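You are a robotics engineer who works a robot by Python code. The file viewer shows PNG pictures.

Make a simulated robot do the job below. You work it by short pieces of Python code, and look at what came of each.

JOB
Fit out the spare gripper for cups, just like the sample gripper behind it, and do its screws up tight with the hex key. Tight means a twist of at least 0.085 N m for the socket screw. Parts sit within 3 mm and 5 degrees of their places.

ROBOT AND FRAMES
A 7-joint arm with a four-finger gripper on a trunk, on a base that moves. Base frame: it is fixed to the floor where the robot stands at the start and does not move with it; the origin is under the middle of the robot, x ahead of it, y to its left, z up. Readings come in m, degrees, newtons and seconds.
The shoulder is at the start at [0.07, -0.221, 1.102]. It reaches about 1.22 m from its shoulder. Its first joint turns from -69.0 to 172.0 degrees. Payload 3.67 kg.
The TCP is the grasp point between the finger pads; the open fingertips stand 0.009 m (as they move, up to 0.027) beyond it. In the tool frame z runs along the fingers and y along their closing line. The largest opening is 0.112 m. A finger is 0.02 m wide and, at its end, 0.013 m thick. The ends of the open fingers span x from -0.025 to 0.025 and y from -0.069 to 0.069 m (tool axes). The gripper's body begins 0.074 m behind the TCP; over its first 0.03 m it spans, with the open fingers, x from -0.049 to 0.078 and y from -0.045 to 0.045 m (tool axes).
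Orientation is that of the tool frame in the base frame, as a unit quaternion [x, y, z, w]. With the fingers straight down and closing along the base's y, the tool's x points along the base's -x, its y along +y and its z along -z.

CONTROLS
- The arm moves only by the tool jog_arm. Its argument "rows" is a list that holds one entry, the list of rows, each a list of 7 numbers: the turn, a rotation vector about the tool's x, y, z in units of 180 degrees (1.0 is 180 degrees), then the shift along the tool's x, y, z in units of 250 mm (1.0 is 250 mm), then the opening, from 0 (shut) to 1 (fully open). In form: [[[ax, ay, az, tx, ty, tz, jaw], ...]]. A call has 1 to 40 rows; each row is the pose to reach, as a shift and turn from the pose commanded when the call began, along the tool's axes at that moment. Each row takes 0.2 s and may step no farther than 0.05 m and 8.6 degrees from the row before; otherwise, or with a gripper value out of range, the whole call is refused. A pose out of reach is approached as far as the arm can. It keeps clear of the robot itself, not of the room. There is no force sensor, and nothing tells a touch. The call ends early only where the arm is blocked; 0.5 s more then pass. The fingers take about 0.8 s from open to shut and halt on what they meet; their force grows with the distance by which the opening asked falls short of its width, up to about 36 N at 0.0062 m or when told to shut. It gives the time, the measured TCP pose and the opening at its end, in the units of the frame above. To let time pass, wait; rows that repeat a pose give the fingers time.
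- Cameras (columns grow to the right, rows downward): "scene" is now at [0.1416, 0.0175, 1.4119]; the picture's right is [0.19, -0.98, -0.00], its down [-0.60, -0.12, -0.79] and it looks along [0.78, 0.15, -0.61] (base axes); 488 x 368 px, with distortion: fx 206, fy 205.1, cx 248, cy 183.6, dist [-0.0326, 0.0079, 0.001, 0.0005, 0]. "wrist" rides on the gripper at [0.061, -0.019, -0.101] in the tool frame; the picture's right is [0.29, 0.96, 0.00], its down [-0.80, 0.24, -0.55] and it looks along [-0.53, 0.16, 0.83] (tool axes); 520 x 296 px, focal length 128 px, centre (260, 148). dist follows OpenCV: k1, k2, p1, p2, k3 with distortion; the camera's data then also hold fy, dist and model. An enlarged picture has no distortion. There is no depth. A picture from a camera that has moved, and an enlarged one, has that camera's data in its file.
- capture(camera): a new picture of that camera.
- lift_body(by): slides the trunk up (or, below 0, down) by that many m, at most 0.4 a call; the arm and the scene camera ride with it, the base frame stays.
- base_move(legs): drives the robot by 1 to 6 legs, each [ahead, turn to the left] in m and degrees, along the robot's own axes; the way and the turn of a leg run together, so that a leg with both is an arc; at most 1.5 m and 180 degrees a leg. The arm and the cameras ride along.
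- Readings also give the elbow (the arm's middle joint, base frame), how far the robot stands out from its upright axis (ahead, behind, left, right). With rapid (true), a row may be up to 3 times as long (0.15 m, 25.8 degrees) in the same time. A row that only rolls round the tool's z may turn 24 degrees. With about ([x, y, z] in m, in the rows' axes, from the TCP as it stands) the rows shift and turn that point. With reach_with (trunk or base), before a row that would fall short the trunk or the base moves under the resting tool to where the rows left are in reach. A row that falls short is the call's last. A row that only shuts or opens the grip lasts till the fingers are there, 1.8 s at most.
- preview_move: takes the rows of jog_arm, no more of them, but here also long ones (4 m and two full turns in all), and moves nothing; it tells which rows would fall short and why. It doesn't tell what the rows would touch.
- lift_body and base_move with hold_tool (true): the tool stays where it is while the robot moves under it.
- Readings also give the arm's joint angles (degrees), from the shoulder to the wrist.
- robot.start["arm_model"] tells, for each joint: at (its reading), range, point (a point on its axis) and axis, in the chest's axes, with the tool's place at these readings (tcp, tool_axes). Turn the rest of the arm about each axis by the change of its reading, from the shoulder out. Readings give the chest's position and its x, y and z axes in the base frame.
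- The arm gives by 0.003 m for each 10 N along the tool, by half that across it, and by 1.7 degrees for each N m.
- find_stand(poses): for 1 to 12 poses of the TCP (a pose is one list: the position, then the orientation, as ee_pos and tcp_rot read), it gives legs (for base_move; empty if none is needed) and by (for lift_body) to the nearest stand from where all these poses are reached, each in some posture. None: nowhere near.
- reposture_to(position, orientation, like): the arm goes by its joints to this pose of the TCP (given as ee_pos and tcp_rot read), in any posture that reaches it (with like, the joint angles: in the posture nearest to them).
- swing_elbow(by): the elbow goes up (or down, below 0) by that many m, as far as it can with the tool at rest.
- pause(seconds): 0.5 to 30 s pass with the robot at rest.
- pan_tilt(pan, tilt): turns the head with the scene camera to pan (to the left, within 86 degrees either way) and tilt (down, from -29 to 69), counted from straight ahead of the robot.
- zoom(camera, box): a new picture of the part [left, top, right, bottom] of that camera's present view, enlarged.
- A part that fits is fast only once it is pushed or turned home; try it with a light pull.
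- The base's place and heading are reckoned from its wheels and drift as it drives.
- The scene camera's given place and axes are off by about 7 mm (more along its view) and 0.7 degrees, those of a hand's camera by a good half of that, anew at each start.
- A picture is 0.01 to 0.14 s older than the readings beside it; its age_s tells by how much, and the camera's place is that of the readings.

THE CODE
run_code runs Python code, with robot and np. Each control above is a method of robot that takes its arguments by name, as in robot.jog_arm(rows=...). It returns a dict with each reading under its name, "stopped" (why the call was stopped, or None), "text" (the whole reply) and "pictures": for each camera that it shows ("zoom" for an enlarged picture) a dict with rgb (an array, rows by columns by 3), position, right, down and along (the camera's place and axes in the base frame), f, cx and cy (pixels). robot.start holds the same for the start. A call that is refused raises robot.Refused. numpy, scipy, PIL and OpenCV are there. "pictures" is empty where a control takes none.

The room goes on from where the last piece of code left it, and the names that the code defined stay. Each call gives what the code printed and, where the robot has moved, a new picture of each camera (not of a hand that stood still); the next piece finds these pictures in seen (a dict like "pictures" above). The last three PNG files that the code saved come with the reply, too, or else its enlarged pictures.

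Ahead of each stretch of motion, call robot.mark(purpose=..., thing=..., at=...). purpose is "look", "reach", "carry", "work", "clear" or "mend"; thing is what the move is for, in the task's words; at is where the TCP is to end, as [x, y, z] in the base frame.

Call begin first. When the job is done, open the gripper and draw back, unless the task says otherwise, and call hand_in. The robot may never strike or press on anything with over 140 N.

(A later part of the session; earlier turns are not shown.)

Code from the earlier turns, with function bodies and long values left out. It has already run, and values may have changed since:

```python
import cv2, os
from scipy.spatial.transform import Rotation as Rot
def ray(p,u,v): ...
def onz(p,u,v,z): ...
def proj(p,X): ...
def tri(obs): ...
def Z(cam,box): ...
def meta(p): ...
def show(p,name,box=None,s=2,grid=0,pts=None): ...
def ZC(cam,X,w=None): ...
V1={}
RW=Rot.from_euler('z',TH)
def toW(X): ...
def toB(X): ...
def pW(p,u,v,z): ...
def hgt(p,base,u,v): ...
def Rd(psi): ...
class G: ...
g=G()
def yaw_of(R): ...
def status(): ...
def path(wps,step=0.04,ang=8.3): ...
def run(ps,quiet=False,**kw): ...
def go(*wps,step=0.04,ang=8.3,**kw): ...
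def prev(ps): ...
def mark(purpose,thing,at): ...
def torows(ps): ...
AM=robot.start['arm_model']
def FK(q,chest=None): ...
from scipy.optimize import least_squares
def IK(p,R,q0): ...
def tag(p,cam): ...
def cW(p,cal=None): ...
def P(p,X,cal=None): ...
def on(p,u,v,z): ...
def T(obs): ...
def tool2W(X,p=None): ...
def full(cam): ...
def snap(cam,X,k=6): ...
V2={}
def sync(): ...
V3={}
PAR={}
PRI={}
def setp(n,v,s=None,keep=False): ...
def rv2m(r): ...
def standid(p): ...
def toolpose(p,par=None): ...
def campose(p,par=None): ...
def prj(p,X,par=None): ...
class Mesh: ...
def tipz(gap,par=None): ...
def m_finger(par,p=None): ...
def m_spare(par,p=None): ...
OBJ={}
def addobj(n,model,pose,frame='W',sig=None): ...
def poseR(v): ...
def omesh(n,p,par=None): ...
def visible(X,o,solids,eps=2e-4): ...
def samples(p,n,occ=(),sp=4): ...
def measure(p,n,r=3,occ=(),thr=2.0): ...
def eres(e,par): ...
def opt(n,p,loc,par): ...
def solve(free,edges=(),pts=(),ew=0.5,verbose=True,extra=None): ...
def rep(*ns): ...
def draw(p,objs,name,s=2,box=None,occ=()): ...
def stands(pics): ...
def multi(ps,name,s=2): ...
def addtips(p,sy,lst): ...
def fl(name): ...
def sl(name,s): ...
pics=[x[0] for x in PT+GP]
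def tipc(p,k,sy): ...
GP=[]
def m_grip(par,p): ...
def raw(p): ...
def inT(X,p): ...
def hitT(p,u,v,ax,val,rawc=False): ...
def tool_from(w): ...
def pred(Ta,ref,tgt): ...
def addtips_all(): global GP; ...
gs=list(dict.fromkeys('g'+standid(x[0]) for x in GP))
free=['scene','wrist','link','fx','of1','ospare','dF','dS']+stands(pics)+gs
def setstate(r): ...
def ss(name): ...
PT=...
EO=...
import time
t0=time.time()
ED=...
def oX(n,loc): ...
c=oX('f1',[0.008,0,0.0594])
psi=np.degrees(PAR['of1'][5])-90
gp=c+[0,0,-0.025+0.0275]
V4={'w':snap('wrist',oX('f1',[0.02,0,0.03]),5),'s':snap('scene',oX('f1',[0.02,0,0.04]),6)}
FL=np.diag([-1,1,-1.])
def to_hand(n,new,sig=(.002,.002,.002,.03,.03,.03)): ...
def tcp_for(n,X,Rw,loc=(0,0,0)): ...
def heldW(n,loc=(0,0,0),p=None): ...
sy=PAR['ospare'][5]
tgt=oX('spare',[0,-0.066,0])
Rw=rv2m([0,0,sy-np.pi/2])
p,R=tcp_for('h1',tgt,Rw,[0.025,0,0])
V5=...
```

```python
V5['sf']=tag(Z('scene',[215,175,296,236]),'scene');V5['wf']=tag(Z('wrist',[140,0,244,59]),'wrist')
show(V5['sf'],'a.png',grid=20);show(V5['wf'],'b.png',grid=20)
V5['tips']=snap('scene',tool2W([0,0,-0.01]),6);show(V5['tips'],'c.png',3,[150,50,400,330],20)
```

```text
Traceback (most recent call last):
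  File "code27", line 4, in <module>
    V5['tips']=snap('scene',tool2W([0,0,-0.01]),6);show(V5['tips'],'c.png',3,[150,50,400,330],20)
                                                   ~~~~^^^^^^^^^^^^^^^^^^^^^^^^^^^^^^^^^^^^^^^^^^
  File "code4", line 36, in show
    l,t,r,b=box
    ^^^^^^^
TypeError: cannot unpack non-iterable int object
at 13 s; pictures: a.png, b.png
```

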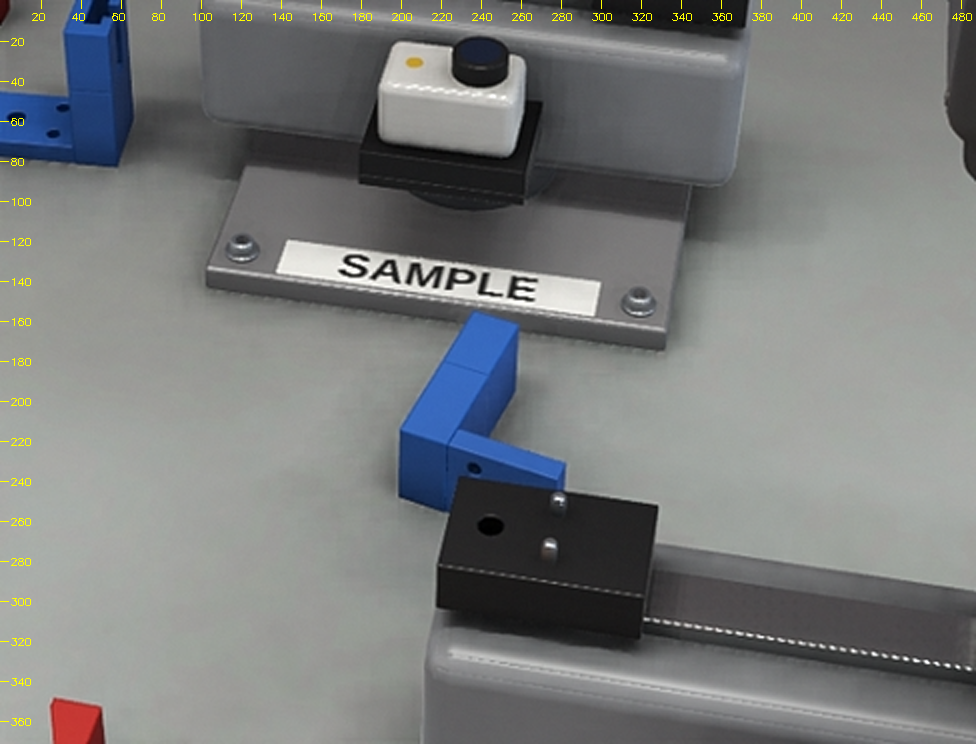

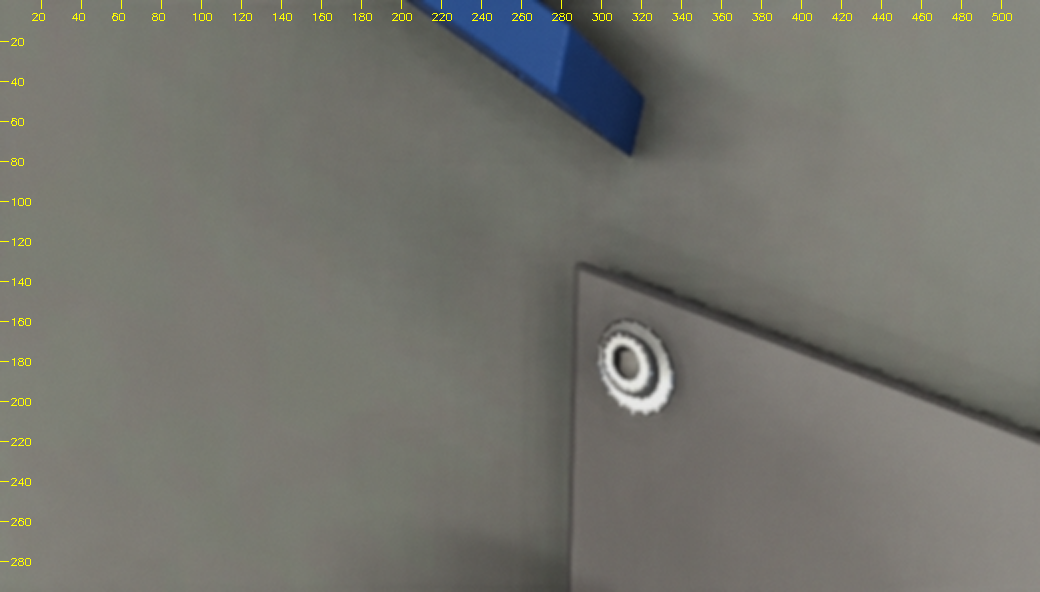

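```python
def gam(p,gm=0.55):
    im=p['rgb'] if isinstance(p,dict) else p
    return (255*(im/255.)**gm).astype(np.uint8)
show(gam(V4['w']),'a.png',[100,0,420,296],3,20);show(gam(V4['s']),'b.png',[140,60,320,280],4,20);show(gam(V5['tips']),'c.png',[150,60,380,300],4,20)
print(g.r['text'])
```

```text
t: 13.3
ee_pos: [0.798, 0.1504, 1.0344]
tcp_rot: [0.988, 0.154, 0.001, 0.002]
finger_gap: 0.0
joint angles: [146.2, 25.6, 44.4, 122.1, 130.3, 58.7, 63.5]
elbow: [0.7039, -0.2635, 1.4864]
joints allow a turn about the tool's z of: [140.0, -250.0]
trunk travel left (down, up): [-0.55, 0.29]
robot x, y, heading: [0.2319, 0.0367, 17.5]
stands out: [0.659, 0.28, 0.3, 0.516]
chest position: [0.2331, 0.0351, 1.1018]
chest axes: [[0.9541, 0.2994, -0.0003], [-0.2994, 0.9541, 0.0005], [0.0004, -0.0004, 1.0]]
head pan, tilt: [10.9, 37.6]
at 13 s; pictures: a.png, b.png, c.png
```

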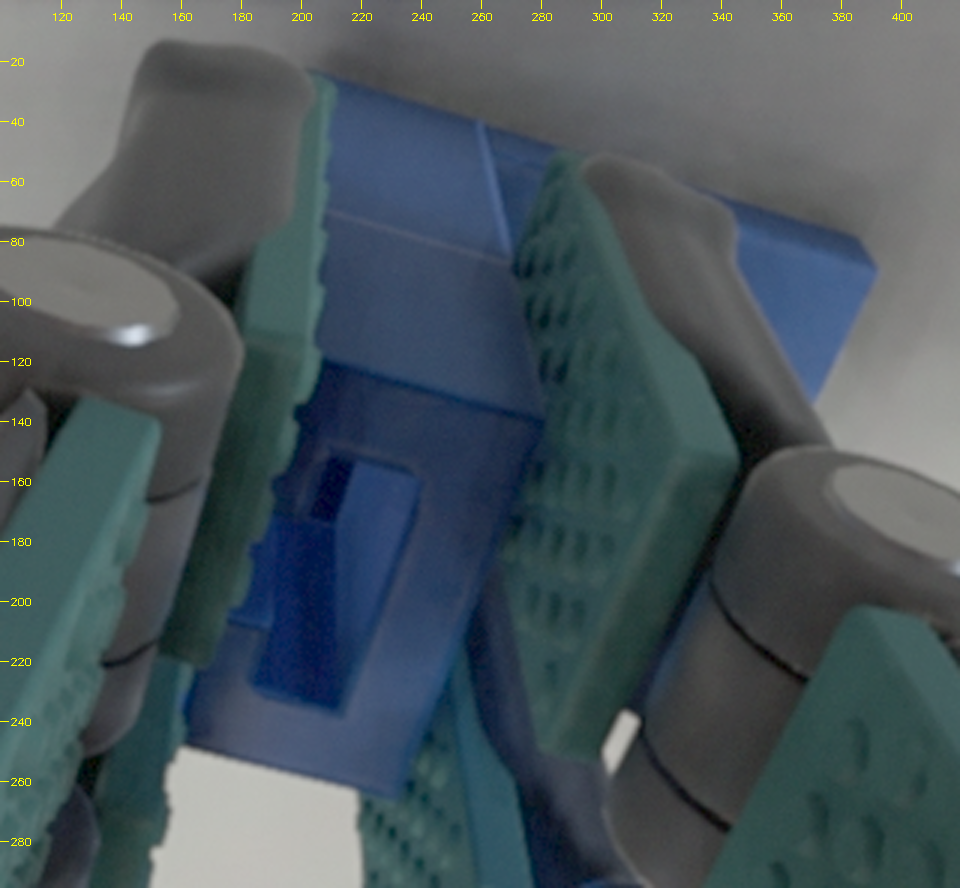

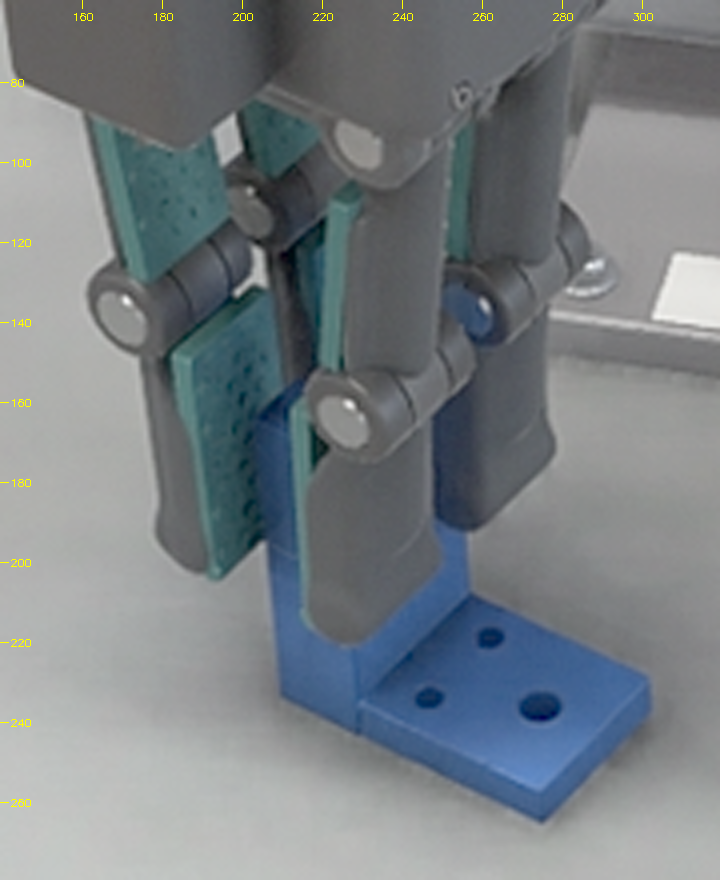

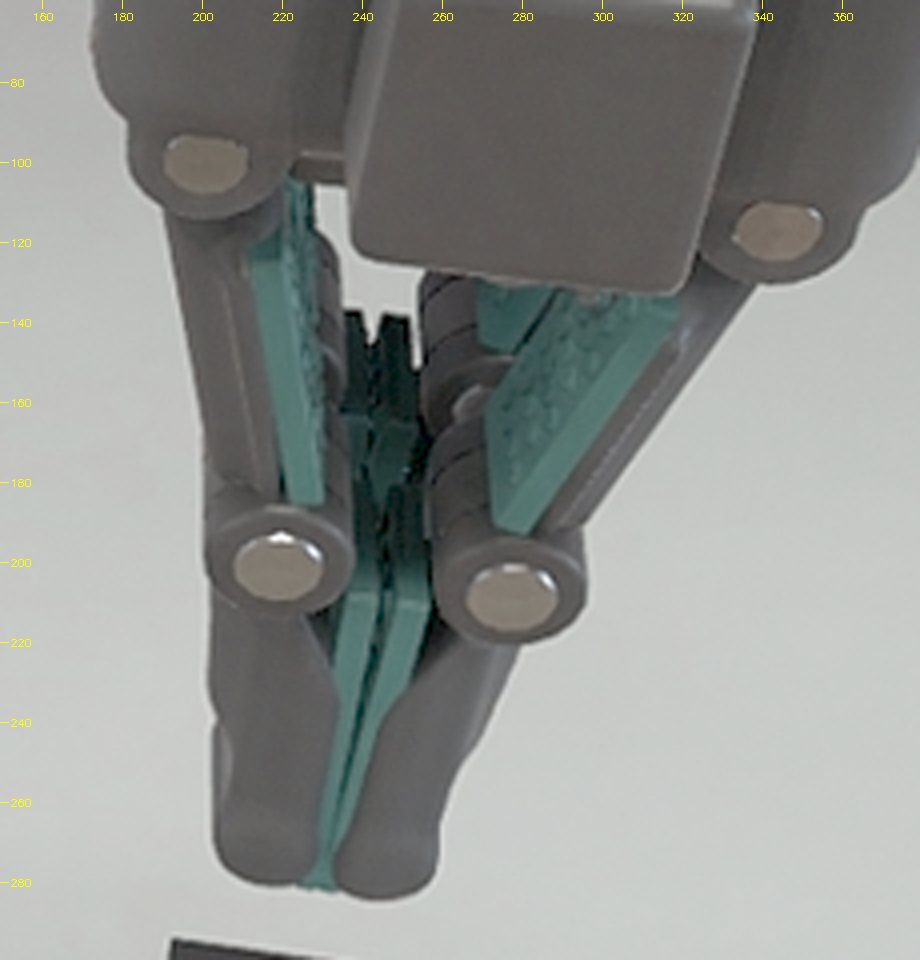

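```python
ZT=0.8475
a=on(V5['sf'],199,214,ZT+0.03);b=on(V5['sf'],236,155,ZT+0.03);c=on(V5['sf'],282,231,ZT+0.03);print(a,b,c,np.linalg.norm(b-a),np.linalg.norm(c-a))
yw=np.arctan2(*(c-a)[1::-1])
addobj('f1b',m_finger,[a[0],a[1],ZT+0.015,-np.pi/2,0,yw],sig=[.01,.01,.001,1e-4,1e-4,.2])
addobj('sample',m_spare,[1.085,0.094,0.955,0,0,0.008],sig=[.02,.02,.001,1e-4,1e-4,.1])
solve(['osample'],pts=[(V5['sf'],'sample',ss('pfl'),102,141),(V5['sf'],'sample',ss('pfr'),332,174),(V5['sf'],'sample',ss('sfr'),263,82)])
def fit(free,EO,rs=(4,2.5,2),pts=(),occ=(),ew=.5,extra=None):
    for r_ in rs:
        ED=[measure(p,n,r_,occ) for p,n in EO];ED=[e for e in ED if e is not None and len(e['A'])]
        solve(free,ED,pts,ew=ew,verbose=(r_==rs[-1]),extra=extra)
    return ED
fit(['of1b'],[(V5['sf'],'f1b')],occ=('spare',));fit(['osample'],[(V5['sf'],'sample')],rs=(2,));rep('of1b','osample')
draw(V5['sf'],['f1b','spare','sample'],'a.png');draw(V5['wf'],['f1b','spare'],'b.png')
```

```text
[0.909  0.0869 0.8775] [0.9668 0.074  0.8775] [0.9053 0.0349 0.8775] 0.05918133498069343 0.05212737698314785
pt [[1.6, 0.2], [-1.1, -0.8], [-0.5, 1.0]]
edge med [('f1b', 53, 0.69)]
edge med [('sample', 222, 0.37)]
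of1b [907.56  86.46 862.3 ] [-90.     0.   -91.46] +- [0. 0. 0.] [-0.  0. -0.]
osample [1074.43   92.38  955.09] [-0.   0.   0.4] +- [0.63 0.15 0.56] [0.01 0.01 0.13]
at 13 s; pictures: a.png, b.png
```

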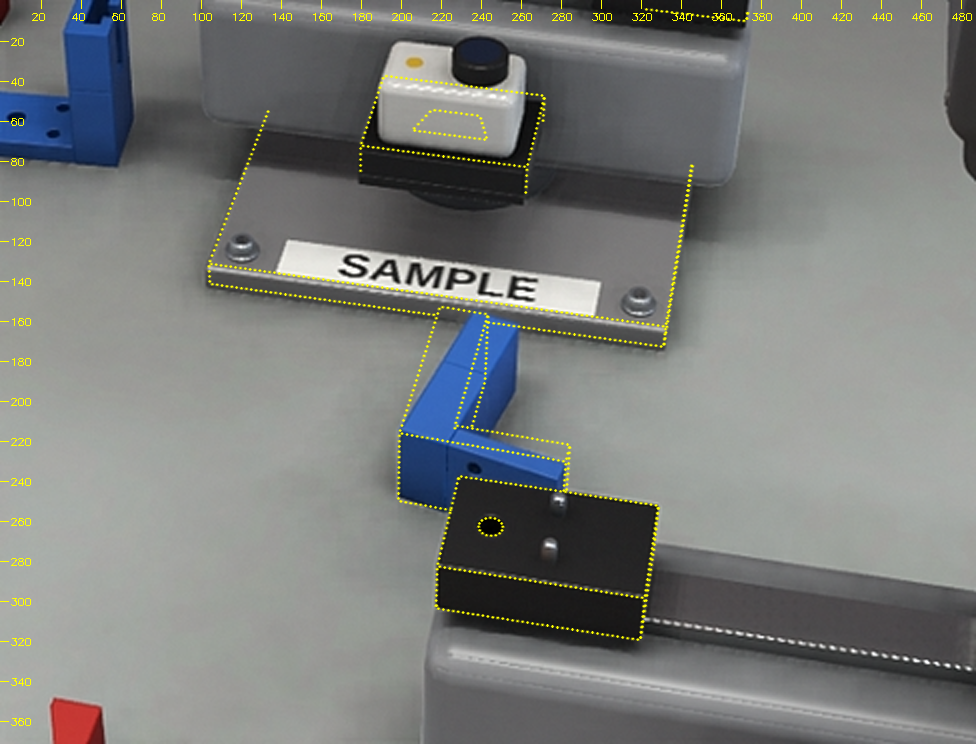

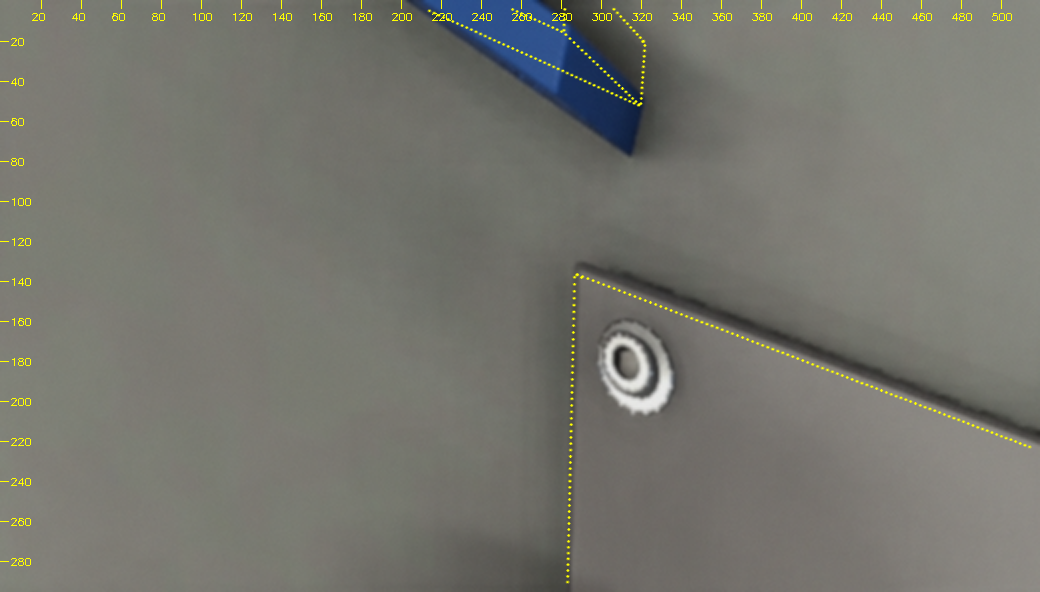

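```python
class Rec(dict):
    def __init__(s,d): super().__init__(d);s.used=set()
    def __getitem__(s,k): s.used.add(k);return super().__getitem__(k)
    def get(s,k,d=None): s.used.add(k);return super().get(k,d)
def solve(free,edges=(),pts=(),ew=0.5,verbose=True,extra=None,it=8):
    free=list(dict.fromkeys(free));ix=np.cumsum([0]+[len(PAR[n]) for n in free])
    sg=np.concatenate([PRI[n][1] for n in free]);mu=np.concatenate([PRI[n][0] for n in free]);x=(np.concatenate([PAR[n] for n in free])-mu)/sg
    B=[(lambda par,e=e:eres(e,par),e['w']*ew/.4,.8) for e in edges]+[(lambda par,t=t:prj(t[0],opt(t[1],t[0],t[2],par)[None],par)[0]-t[3:5],1/(t[5] if len(t)>5 else .7),6) for t in pts]
    if extra: B.append((extra,1.,1e9))
    for _ in range(it):
        H=np.eye(len(x));b=x.copy()
        for fn,w,c in B:
            rec=Rec(PAR);r=fn(rec);cols=[];J=[]
            for k,n in enumerate(free):
                if n not in rec.used: continue
                for i in range(len(PAR[n])):
                    j=ix[k]+i;h=min(sg[j]*1e-2,1e-2 if n[0]=='d' else 1e-5);par=dict(PAR);v=PAR[n].copy();v[i]+=h;par[n]=v
                    J.append((fn(par)-r)/h*sg[j]);cols.append(j)
            if not cols: continue
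            J=np.array(J).T;W=w**2/(1+(r/c)**2);H[np.ix_(cols,cols)]+=J.T@(J*W[:,None]);b[cols]+=J.T@(W*r)
        dx=-np.linalg.solve(H,b);x+=dx;y=mu+x*sg
        for k,n in enumerate(free): PAR[n]=y[ix[k]:ix[k+1]].copy()
        if dx@H@dx<.05: break
    sd=np.sqrt(np.diag(np.linalg.inv(H)))*sg;g.sd={n:sd[ix[k]:ix[k+1]] for k,n in enumerate(free)}
    if verbose:
        if edges: print('edge med',[(e['n'],len(e['A']),round(float(np.median(np.abs(eres(e,PAR)))),2)) for e in edges])
        if pts and len(pts)<25: print('pt',[np.round(prj(t[0],opt(t[1],t[0],t[2],PAR)[None])[0]-t[3:5],1).tolist() for t in pts])
addobj('f1b',m_finger,[a[0],a[1],ZT+0.015,-np.pi/2,0,np.radians(-102.6)],sig=[.01,.01,.001,1e-4,1e-4,.2])
fit(['of1b'],[(V5['sf'],'f1b')],occ=('spare',))
fit(stands([V5['w']]),[(V5['w2'],'spare'),(V5['w'],'spare')],rs=(8,4,2));rep(*stands([V5['w']]))
EO+=[(V5['w2'],'spare'),(V5['w'],'spare'),(V5['s'],'spare'),(V5['sf'],'spare'),(V4['s'],'spare')]
t0=time.time()
free=['scene','wrist','link','fx','of1','ospare','dF','dS']+stands([p for p,n in EO]+pics)+gs
fit(free,EO,rs=(2,2),pts=GP);rep(*free);print(time.time()-t0)
fit(['of1b'],[(V5['sf'],'f1b'),(V5['wf'],'f1b')],occ=('spare',));rep('of1b')
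draw(V5['sf'],['f1b','spare','sample'],'a.png');draw(V5['wf'],['f1b','spare'],'b.png');draw(V5['w2'],['spare'],'c.png')
```

```text
edge med [('f1b', 107, 0.16)]
edge med [('spare', 345, 0.64), ('spare', 194, 0.37)]
tS0.8066_-0.0888_1.0328 [-0.85  0.32  0.79] [0.08 0.1  0.13] +- [0.06 0.07 0.08] [0.04 0.04 0.02]
edge med [('f1', 201, 0.13), ('f1', 205, 0.21), ('f1', 297, 0.18), ('f1', 160, 0.14), ('f1', 117, 0.25), ('spare', 624, 0.19), ('spare', 298, 0.33), ('spare', 561, 0.16), ('spare', 194, 0.44), ('spare', 251, 0.41), ('spare', 117, 0.14), ('spare', 346, 0.26), ('spare', 193, 0.38), ('spare', 342, 0.17), ('spare', 129, 0.12), ('spare', 103, 0.11)]
edge med [('f1', 201, 0.13), ('f1', 203, 0.21), ('f1', 297, 0.18), ('f1', 160, 0.14), ('f1', 117, 0.25), ('spare', 623, 0.18), ('spare', 298, 0.33), ('spare', 564, 0.16), ('spare', 198, 0.47), ('spare', 252, 0.41), ('spare', 117, 0.13), ('spare', 345, 0.23), ('spare', 192, 0.43), ('spare', 345, 0.16), ('spare', 128, 0.12), ('spare', 103, 0.1)]
scene [-1.42 -4.29 -3.38] [ 0.15  0.3  -0.62] +- [0.71 1.51 1.27] [0.06 0.06 0.05]
wrist [-1.08  0.77 -1.46] [-0.38 -0.02  0.24] +- [0.17 0.99 1.49] [0.06 0.06 0.05]
link [0.028  0.0545 0.0161]
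fx [0.0051 0.0248 0.0004]
of1 [918.24 181.48 847.28] [  -0.     -0.   -111.52] +- [0.29 0.26 1.82] [0.01 0.01 0.09]
ospare [804.34 -39.12 954.8 ] [ 0.   -0.    0.49] +- [0.28 0.31 1.79] [0.01 0.01 0.06]
dF [51.8  29.77 15.93 59.4   7.25 40.96 25.04  7.99  3.41  2.42  4.01 10.14 18.02  7.94]
dS [  41.13   92.68   31.67   15.41   81.9    66.      8.      3.15  -67.78  -28.03   55.94  -47.54  -56.32  -43.69   25.53   17.1    79.24   78.89
 -107.89    9.24]
tS0.6811_0.2661_1.2067 [ 0.8  -0.46  0.45] [-0.01  0.11  0.07] +- [0.33 0.34 0.3 ] [0.07 0.07 0.06]
sS0.6811_0.2661_1.2067 [-0.08  0.06 -0.02] [-0.   -0.02  0.01] +- [0.23 0.24 0.22] [0.02 0.02 0.02]
tS0.7971_0.2183_1.0992 [-0.03  0.83  0.12] [ 0.    0.11 -0.01] +- [0.27 0.26 0.25] [0.07 0.07 0.06]
tS0.9051_0.1736_0.9886 [-0.36 -0.44 -1.04] [-0.05  0.1   0.05] +- [0.27 0.25 0.26] [0.07 0.07 0.06]
sS0.9051_0.1736_0.9886 [ 0.06  0.02 -0.17] [ 0.01  0.   -0.02] +- [0.26 0.24 0.26] [0.03 0.02 0.03]
sS0.7971_0.2183_1.0992 [ 0.04 -0.01  0.17] [0.01 0.01 0.01] +- [0.24 0.25 0.23] [0.02 0.02 0.02]
tS0.8066_-0.0888_1.0328 [-0.42  0.07  0.45] [0.09 0.14 0.14] +- [0.31 0.34 0.25] [0.07 0.07 0.06]
sS0.8066_-0.0888_1.0328 [ 0.01 -0.03  0.06] [-0.02  0.    0.01] +- [0.24 0.25 0.24] [0.02 0.02 0.02]
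tS0.9146_0.1739_0.9096 [0. 0. 0.] [0. 0. 0.] +- [0.4 0.4 0.4] [0.11 0.11 0.11]
sS0.9146_0.1739_0.9096 [-0.03 -0.03 -0.03] [-0.    0.01 -0.  ] +- [0.27 0.25 0.28] [0.03 0.02 0.03]
gS0.6811_0.2661_1.2067 [-0.0001 -0.    ]
gS0.9051_0.1736_0.9886 [ 0.0001 -0.    ]
gS0.7971_0.2183_1.0992 [-0.0001  0.0001]
6.505210638046265
edge med [('f1b', 107, 0.29), ('f1b', 77, 0.44)]
of1b [909.55  86.74 862.32] [ -90.     -0.   -102.49] +- [0.11 0.08 0.13] [0.01 0.01 0.12]
at 13 s; pictures: a.png, b.png, c.png
```

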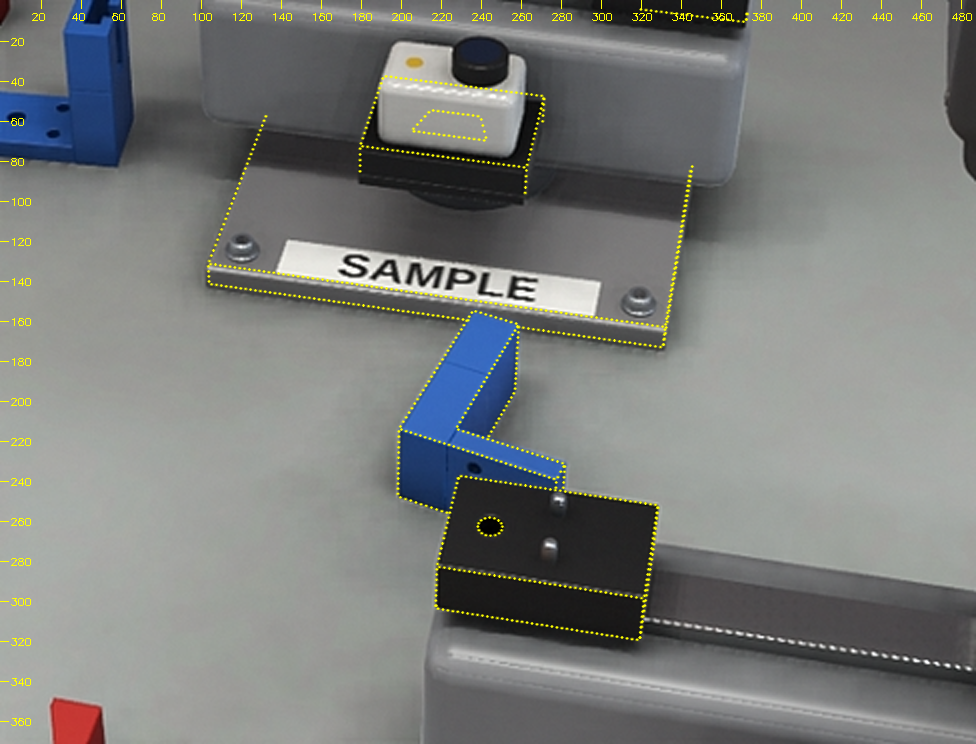

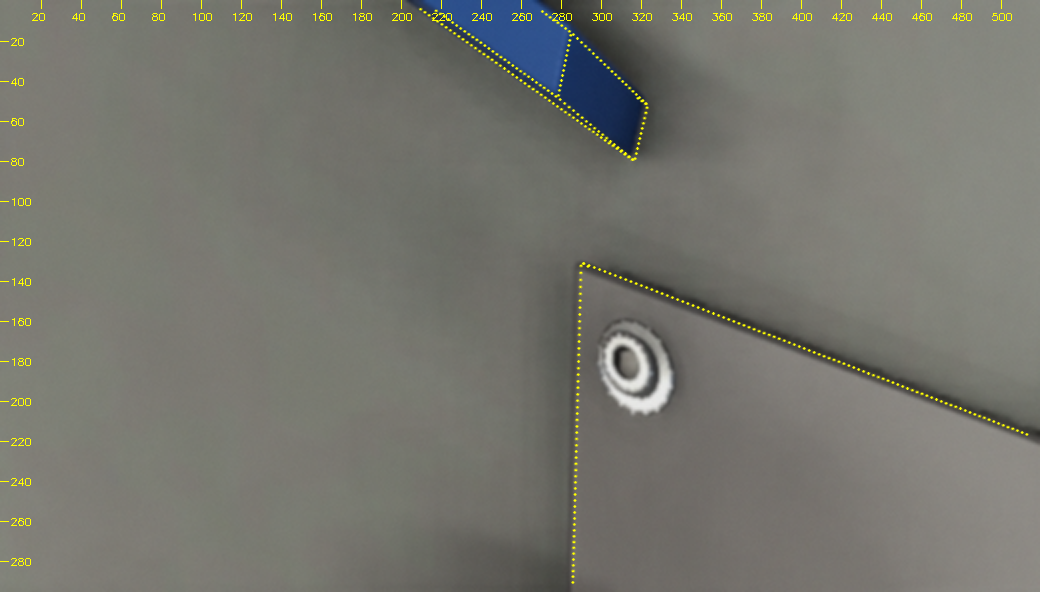

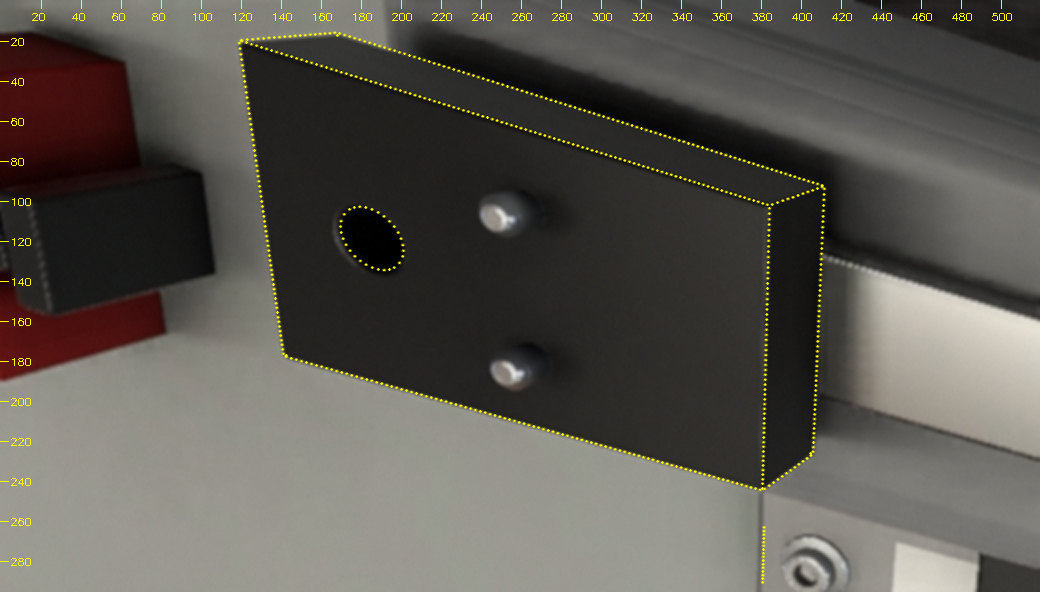

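```python
def chestW():
    C=RW.inv()*Rot.from_matrix(np.array(g.r['chest axes']).T);return toW(np.array(g.r['chest position'])),C
AX=[np.array(a)/np.linalg.norm(a) for a in AM['axis']];PTS=[np.array(a) for a in AM['point']];TA=Rot.from_matrix(np.array(AM['tool_axes']).T).as_matrix()
def FK(q,dz=0,ch=None):
    c,C=ch or chestW();R=C.as_matrix();t=c+[0,0,dz];pts=[]
    for i in range(7):
        Ri=rv2m(AX[i]*np.radians(q[i]-AM['at'][i]));pts.append(R@PTS[i]+t);t=t+R@(PTS[i]-Ri@PTS[i]);R=R@Ri
    return R@np.array(AM['tcp'])+t,R@TA,np.array(pts)
LO,HI=np.array(AM['range']).T
def IK(p,R,q0,dz=0):
    ch=chestW();M=R.as_matrix()
    def f(q):
        P_,Rq,_=FK(q,dz,ch);return np.r_[(P_-p)*1000,cv2.Rodrigues(Rq@M.T)[0].ravel()*300,(q-q0)*0.01,0.03*np.maximum(0,q-HI+15),0.03*np.maximum(0,LO+15-q)]
    s=least_squares(f,np.clip(q0,LO+.1,HI-.1),bounds=(LO,HI));return s.x,np.linalg.norm(s.fun[:6])
def simq(ps,dz=0,k=3):
    q=np.array(g.r['joint angles'])
    for i,(p,R,j) in enumerate(ps):
        q,e=IK(p,R,q,dz)
        if i%k==0 or i==len(ps)-1: print(i,np.round(q),round(e,1),np.round(FK(q,dz)[2][3],2))
def Ry(a): return Rot.from_euler('y',a,degrees=True)
for dz in (0,0.2):
    print(dz);Rh=Rd(-180)*Ry(90);print(Rh.apply([0,0,1]),Rh.apply([1,0,0]))
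    simq(path([([0.79,-0.088,1.03],Rh),([0.79,-0.088,0.99],Rh)]),dz)
```

```text
0
[ 1.  0. -0.] [0. 0. 1.]
0 [147.  27.  45. 126. 120.  55.  72.] 0.0 [ 0.59 -0.46  1.49]
3 [150.  26.  46. 138.  84.  52. 104.] 0.0 [ 0.57 -0.46  1.5 ]
6 [159.   5.  34. 144.  51.  50. 146.] 26.0 [ 0.52 -0.28  1.58]
9 [146.  -4.  35. 144.  38.  88. 164.] 57.4 [ 0.62 -0.19  1.51]
11 [131.  -5.  32. 144.  28. 111. 166.] 43.7 [ 0.72 -0.19  1.41]
0.2
[ 1.  0. -0.] [0. 0. 1.]
0 [134.  15.  33. 129.  97.  35.  92.] 0.0 [ 0.69 -0.37  1.63]
3 [137.   5.  28. 139.  45.  43. 147.] 0.0 [ 0.68 -0.28  1.66]
6 [125.   4.  30. 144.  27.  80. 159.] 1.7 [ 0.75 -0.27  1.57]
9 [114.  -5.  25. 142.  19. 113. 168.] 0.0 [ 0.79 -0.19  1.48]
11 [110. -10.  20. 137.  19. 115. 172.] 31.8 [ 0.8  -0.15  1.44]
at 13 s; pictures: none, as the robot has not moved
```

```python
sync()
c=oX('f1b',[0.008,0,0.038]);psi=np.degrees(PAR['of1b'][5])-90
gp=np.array([c[0],c[1],ZT+0.006+0.0275]);print(gp,psi)
mark('mend','blue finger (right), fallen over',gp)
r=go((gp+[-0.02,-0.025,0.125],Rd(psi),0.04),(gp+[0,0,0.055],None,0.04))
V6={'w':snap('wrist',oX('f1b',[0.02,0,0.03]),4),'s':snap('scene',[0.96,0.07,0.94],4),'w2':full('wrist')}
draw(V6['w'],['f1b'],'a.png');draw(V6['s'],['f1b','sample','spare'],'b.png')
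print(hitT(V2['sf'],63,33,1,-0.035),hitT(V2['sf'],63,33,1,-0.01))
```

```text
[0.9449 0.0707 0.881 ] -192.49024512734007
t 15.1 pW [0.9435 0.0709 0.9349] yaw 168.00 gap 0.04 err mm [-1.4  0.2 -1.1] deg [-0.42  0.39  0.49] q [129.4, 4.8, 45.2, 96.6, 134.4, 55.4, 72.9] stop None
[ 0.061  -0.035  -0.1008] [ 0.0878 -0.01   -0.0849]
at 15 s; pictures: scene, wrist, a.png, b.png
```

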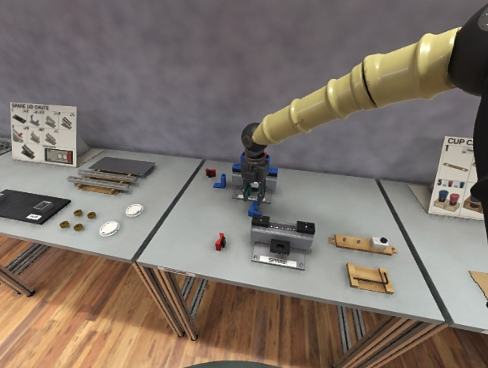

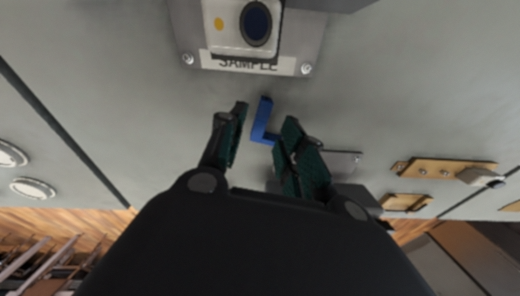

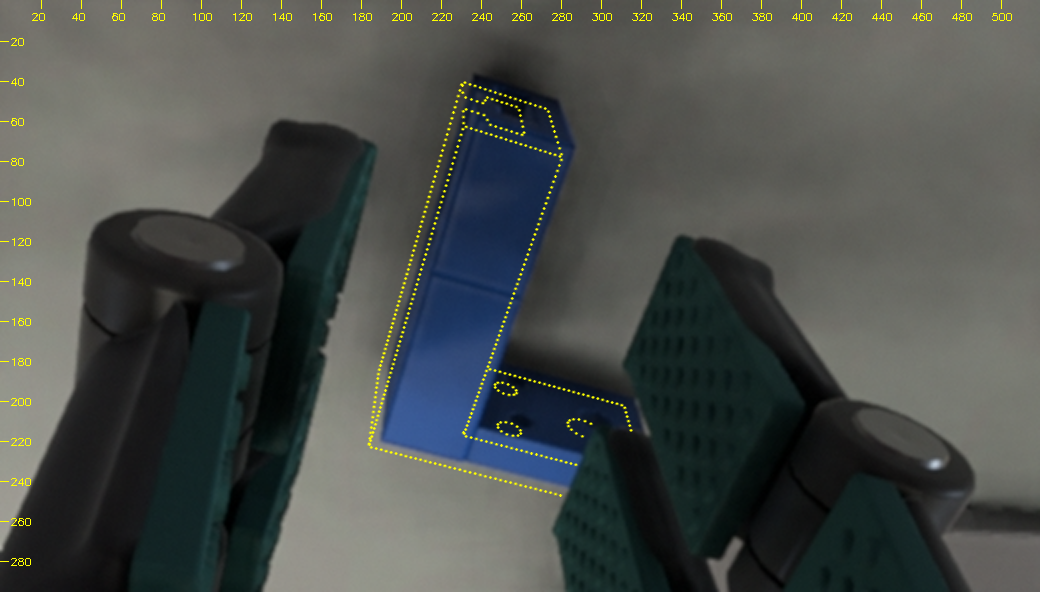

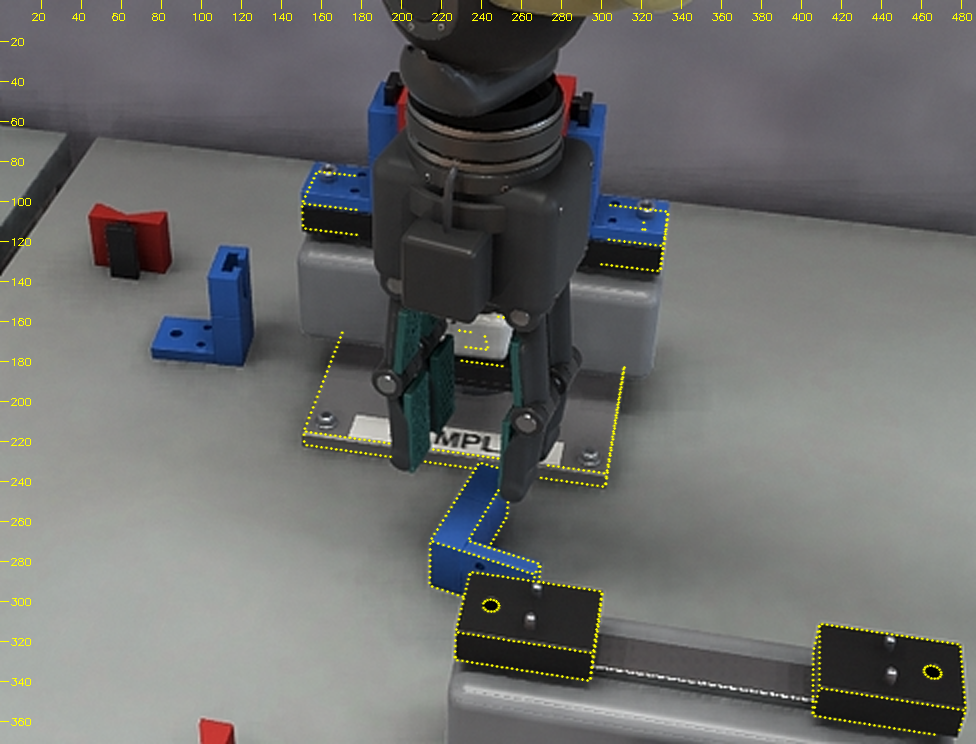

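```python
SIGT=[.001]*3+[.002]*3
for n in list(PRI):
    if n.startswith('tS'): PRI[n]=(np.zeros(6),np.array(SIGT))
def vsync(p):
    t,M=toolpose(p);g.p=t;g.R=Rot.from_matrix(M);sync()
fit(stands([V6['w']]),[(V6['w'],'f1b')],rs=(9,5,2));rep(*stands([V6['w']]))
vsync(V6['w']);print(g.p)
r=go((gp+[0,0,0.03],Rd(psi),0.036),(gp,None,0.036,2),(gp,None,0.0))
to_hand('f1b','h1')
r=go((gp+[0,0,0.03],None,None,2))
V7={'w':snap('wrist',heldW('h1',[0.02,0,0.03])[0],4),'s':snap('scene',heldW('h1',[0.02,0,0.03])[0],6)}
draw(V7['w'],['h1'],'a.png');draw(V7['s'],['h1','spare'],'b.png')
```

```text
edge med [('f1b', 259, 0.28)]
tS0.9435_0.0709_0.9349 [-1.68  2.05  0.  ] [-0.04 -0.01 -0.22] +- [0.17 0.11 0.23] [0.08 0.1  0.07]
[0.9418 0.0729 0.9349]
t 16.5 pW [0.946  0.0683 0.8822] yaw 167.53 gap 0.016 err mm [ 1.1 -2.4  1.2] deg [0.18 0.09 0.02] q [126.3, 3.9, 43.1, 97.1, 131.7, 50.8, 74.7] stop None
t 17.4 pW [0.9464 0.0673 0.9123] yaw 167.50 gap 0.016 err mm [ 1.5 -3.4  1.3] deg [ 0.17  0.03 -0.01] q [128.2, 4.5, 44.0, 96.9, 133.4, 52.8, 73.6] stop None
at 17 s; pictures: scene, wrist, a.png, b.png
```

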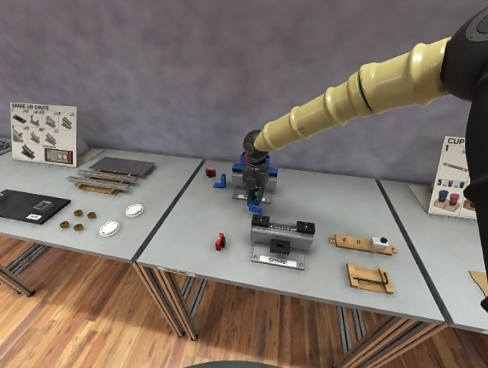

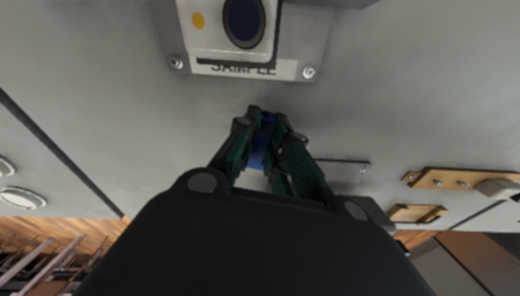

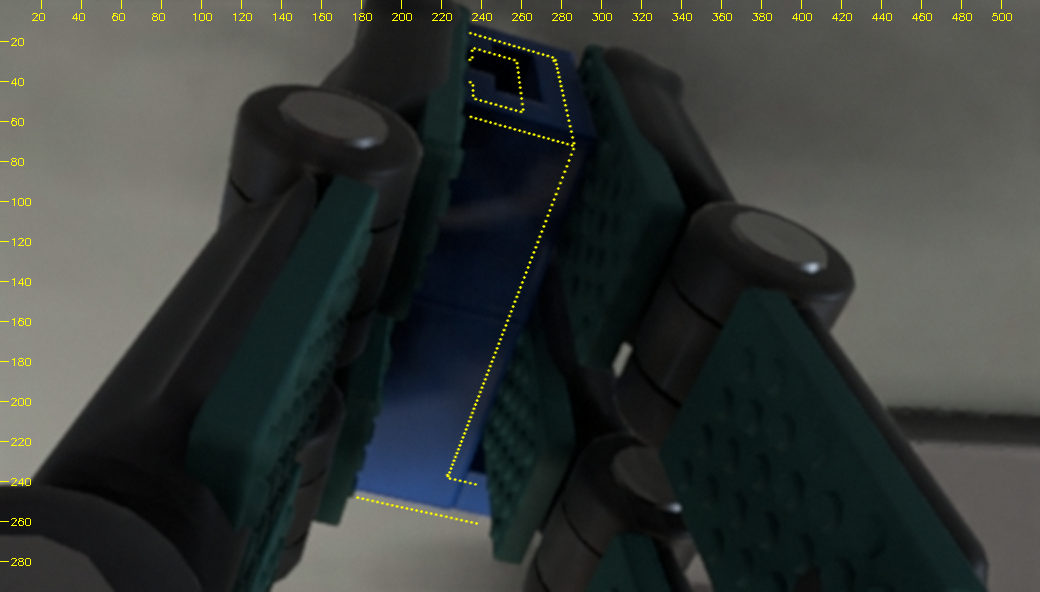

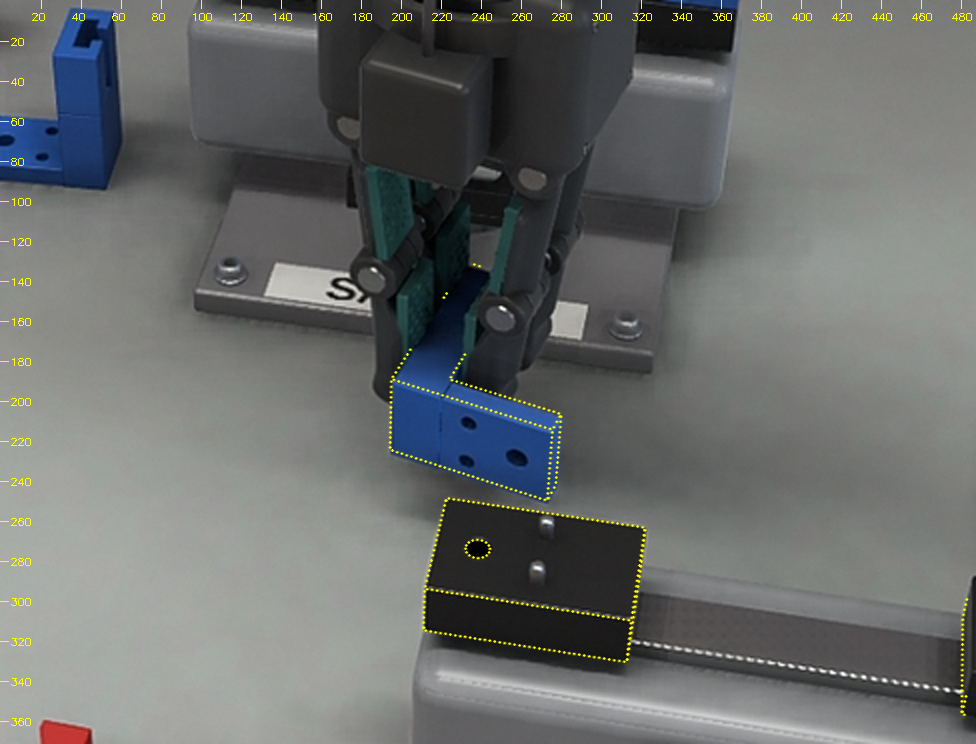

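```python
PRI['oh1'][1][:3]=.003
fit(['oh1']+stands([V7['s']]),[(V7['w'],'h1'),(V7['s'],'h1'),(V7['s'],'spare')],rs=(10,5,3,2));rep('oh1',*stands([V7['s']]))
vsync(V7['s'])
S=np.array([0.92,0.26,ZT])
Rw=(Rot.from_euler('y',-13,degrees=True)*Rot.from_euler('z',-90,degrees=True)).as_matrix()
print(Rw)
for sgn in (1,-1):
    Rw=(Rot.from_euler('y',13*sgn,degrees=True)*Rot.from_euler('z',-90,degrees=True)).as_matrix()
    p,R=tcp_for('h1',S+[0.015,0,0],Rw,[0.008,0.0149,0]);print(sgn,p,R.apply([0,0,1]),R.apply([1,0,0]))
Rw=(Rot.from_euler('y',13,degrees=True)*Rot.from_euler('z',-90,degrees=True)).as_matrix()
pS,RS=tcp_for('h1',S+[0.015,0,0.0005],Rw,[0.008,0.0149,0])
ps=path([([0.925,0.16,0.93],Rd(-186)*Ry(10)),(pS+[0,0,0.04],RS),(pS,RS,None,3)]);simq(ps,k=2);prev(ps)
```

```text
edge med [('h1', 108, 0.25), ('h1', 101, 0.29), ('spare', 146, 0.13)]
oh1 [ 38.21  -7.8  -19.92] [-90.23   0.18  90.4 ] +- [0.08 0.12 0.16] [0.12 0.41 0.25]
tS0.9464_0.0673_0.9123 [-1.3   2.24 -1.03] [-0.03 -0.06  0.01] +- [0.66 0.19 0.66] [0.11 0.11 0.11]
sS0.9464_0.0673_0.9123 [0.04 0.08 0.01] [ 0.01 -0.   -0.  ] +- [0.25 0.24 0.26] [0.03 0.02 0.03]
[[ 0.      0.9744 -0.225 ]
 [-1.      0.      0.    ]
 [ 0.      0.225   0.9744]]
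1 [0.9095 0.26   0.8925] [ 0.9752 -0.002  -0.2211] [ 0.2211 -0.0049  0.9752]
-1 [0.8923 0.26   0.8767] [ 0.9735 -0.002   0.2288] [-0.2288 -0.0049  0.9735]
0 [129.   2.  46.  97. 130.  52.  77.] 0.0 [ 0.73 -0.24  1.41]
2 [130.  -3.  49.  97. 123.  51.  83.] 0.0 [ 0.72 -0.2   1.41]
4 [132.  -6.  50. 102. 102.  48. 102.] 0.0 [ 0.7  -0.17  1.43]
6 [133. -10.  51. 106.  82.  53. 121.] 0.0 [ 0.69 -0.13  1.43]
8 [132. -15.  51. 108.  65.  63. 135.] 0.0 [ 0.69 -0.09  1.41]
10 [128. -19.  50. 107.  53.  76. 143.] 0.0 [ 0.69 -0.05  1.38]
12 [125. -22.  49. 106.  47.  84. 146.] 0.0 [ 0.7  -0.03  1.35]
14 [122. -23.  48. 105.  46.  85. 147.] 0.0 [ 0.71 -0.02  1.33]
every row is in reach
at 17 s; pictures: scene, wrist
```

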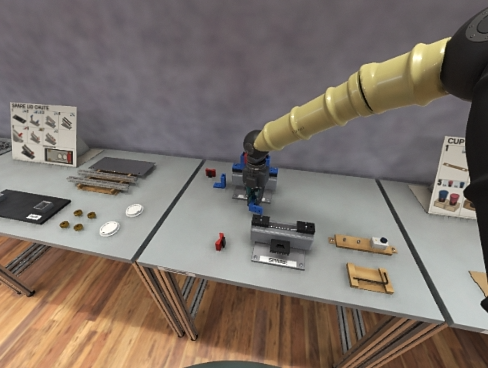

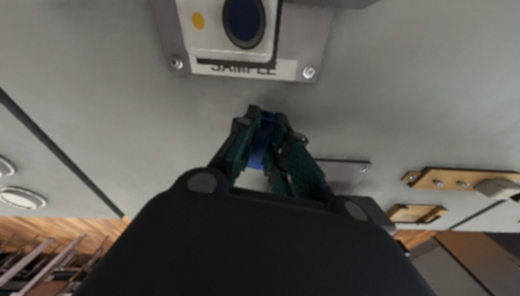

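```python
mark('mend','blue finger (right), stand it up',pS)
r=go(([0.925,0.16,0.93],Rd(-186)*Ry(10)),(pS+[0,0,0.035],RS),(pS+[0,0,0.012],RS,None,2))
V8={'w':snap('wrist',heldW('h1',[0.02,0,0.03])[0],3),'s':snap('scene',[0.83,0.26,0.89],3.5)}
draw(V8['w'],['h1'],'a.png');draw(V8['s'],['h1','spare'],'b.png')
```

```text
t 22.5 pW [0.9105 0.2587 0.9067] yaw 178.15 gap 0.016 err mm [ 1.  -1.4  1.7] deg [0.14 0.04 0.03] q [108.8, -12.0, 58.5, 105.9, 33.2, 96.7, 132.0] stop None
at 23 s; pictures: scene, wrist, a.png, b.png
```

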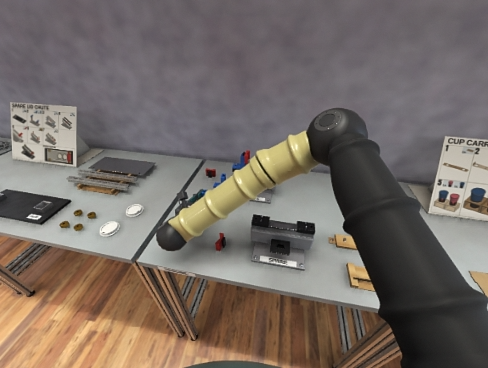

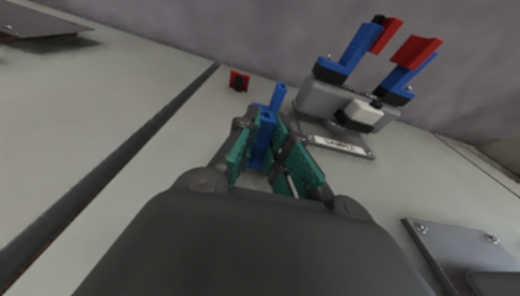

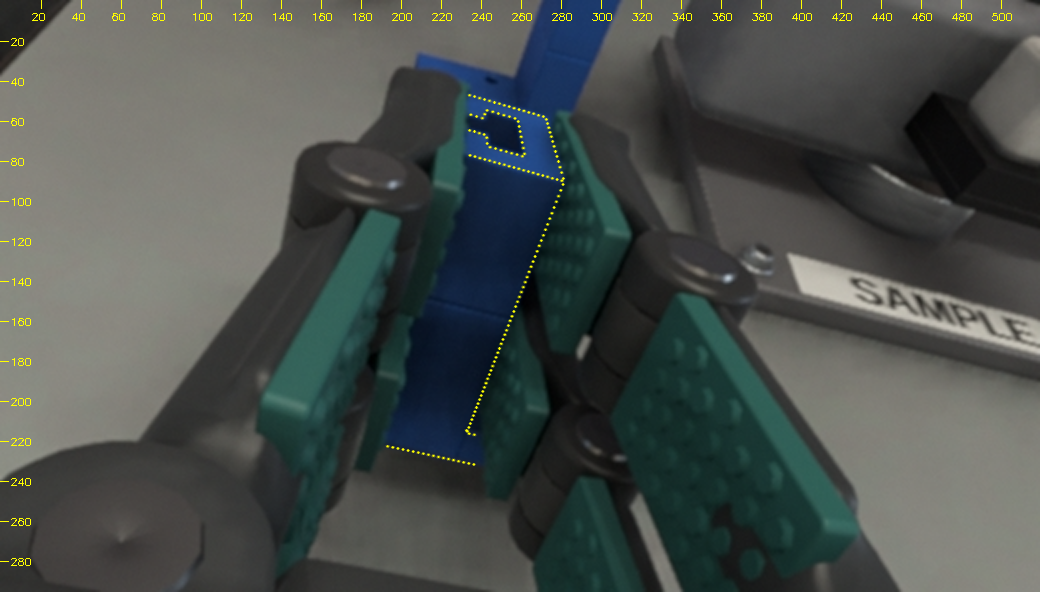

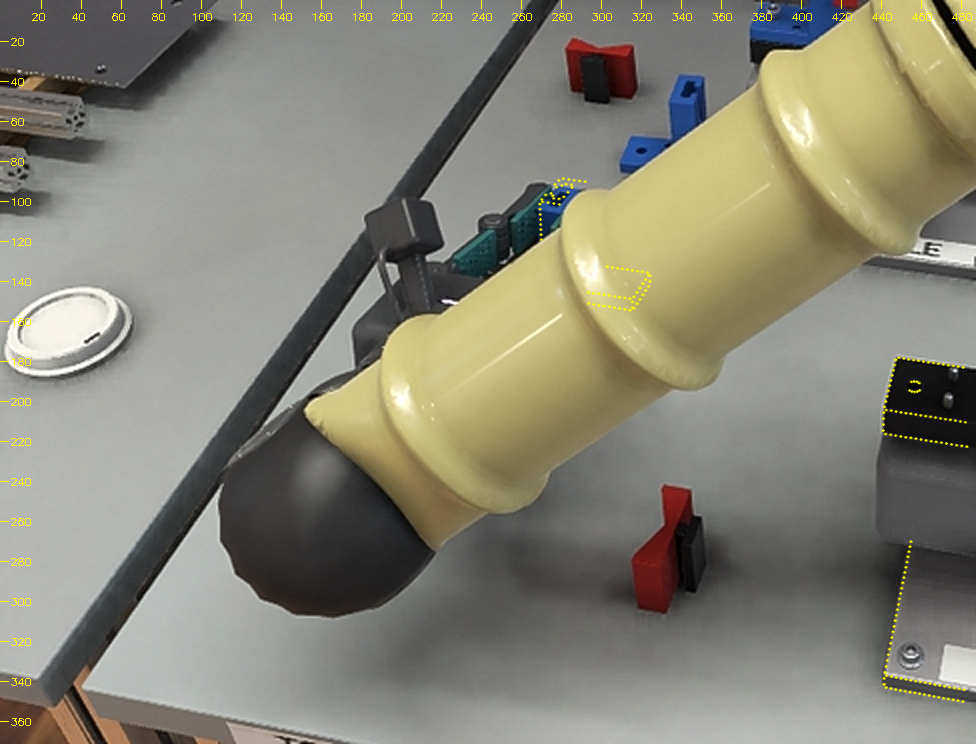

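```python
a=on(V1['back'],150,256.5,ZT);b=on(V1['back'],80.5,251,ZT);yw=np.arctan2(*(b-a)[1::-1])
o=a-rv2m([0,0,yw])@[0,0.0149,0]
addobj('f2',m_finger,[o[0],o[1],ZT,0,0,yw],sig=[.01,.01,.0005,1e-4,1e-4,.2])
fit(['of2'],[(V1['back'],'f2')]);fit(['of2'],[(V1['back'],'f2'),(V2['f2'],'f2'),(V2['sf'],'f2')],rs=(3,2));rep('of2')
fit(['osample'],[(V5['sf'],'sample'),(V1['back'],'sample')],rs=(2,2));rep('osample')
V8['w2']=snap('wrist',[1.03,0.17,0.89],3.5);V8['s2']=snap('scene',[0.9,0.26,0.9],6)
stands([V8['s']])
draw(V8['w2'],['f2','sample'],'a.png');draw(V2['f2'],['f2'],'b.png');draw(V8['s2'],['f2','h1'],'c.png')
```

```text
edge med [('f2', 158, 0.11)]
edge med [('f2', 159, 0.13), ('f2', 332, 0.26), ('f2', 121, 0.19)]
of2 [1066.1   222.02  846.86] [ 0.   -0.   94.62] +- [0.1  0.02 0.1 ] [0.01 0.01 0.09]
edge med [('sample', 222, 0.41), ('sample', 356, 0.48)]
edge med [('sample', 221, 0.41), ('sample', 357, 0.47)]
osample [1075.29   92.58  954.28] [-0.   -0.    0.55] +- [0.33 0.07 0.27] [0.01 0.01 0.06]
at 23 s; pictures: a.png, b.png, c.png
```

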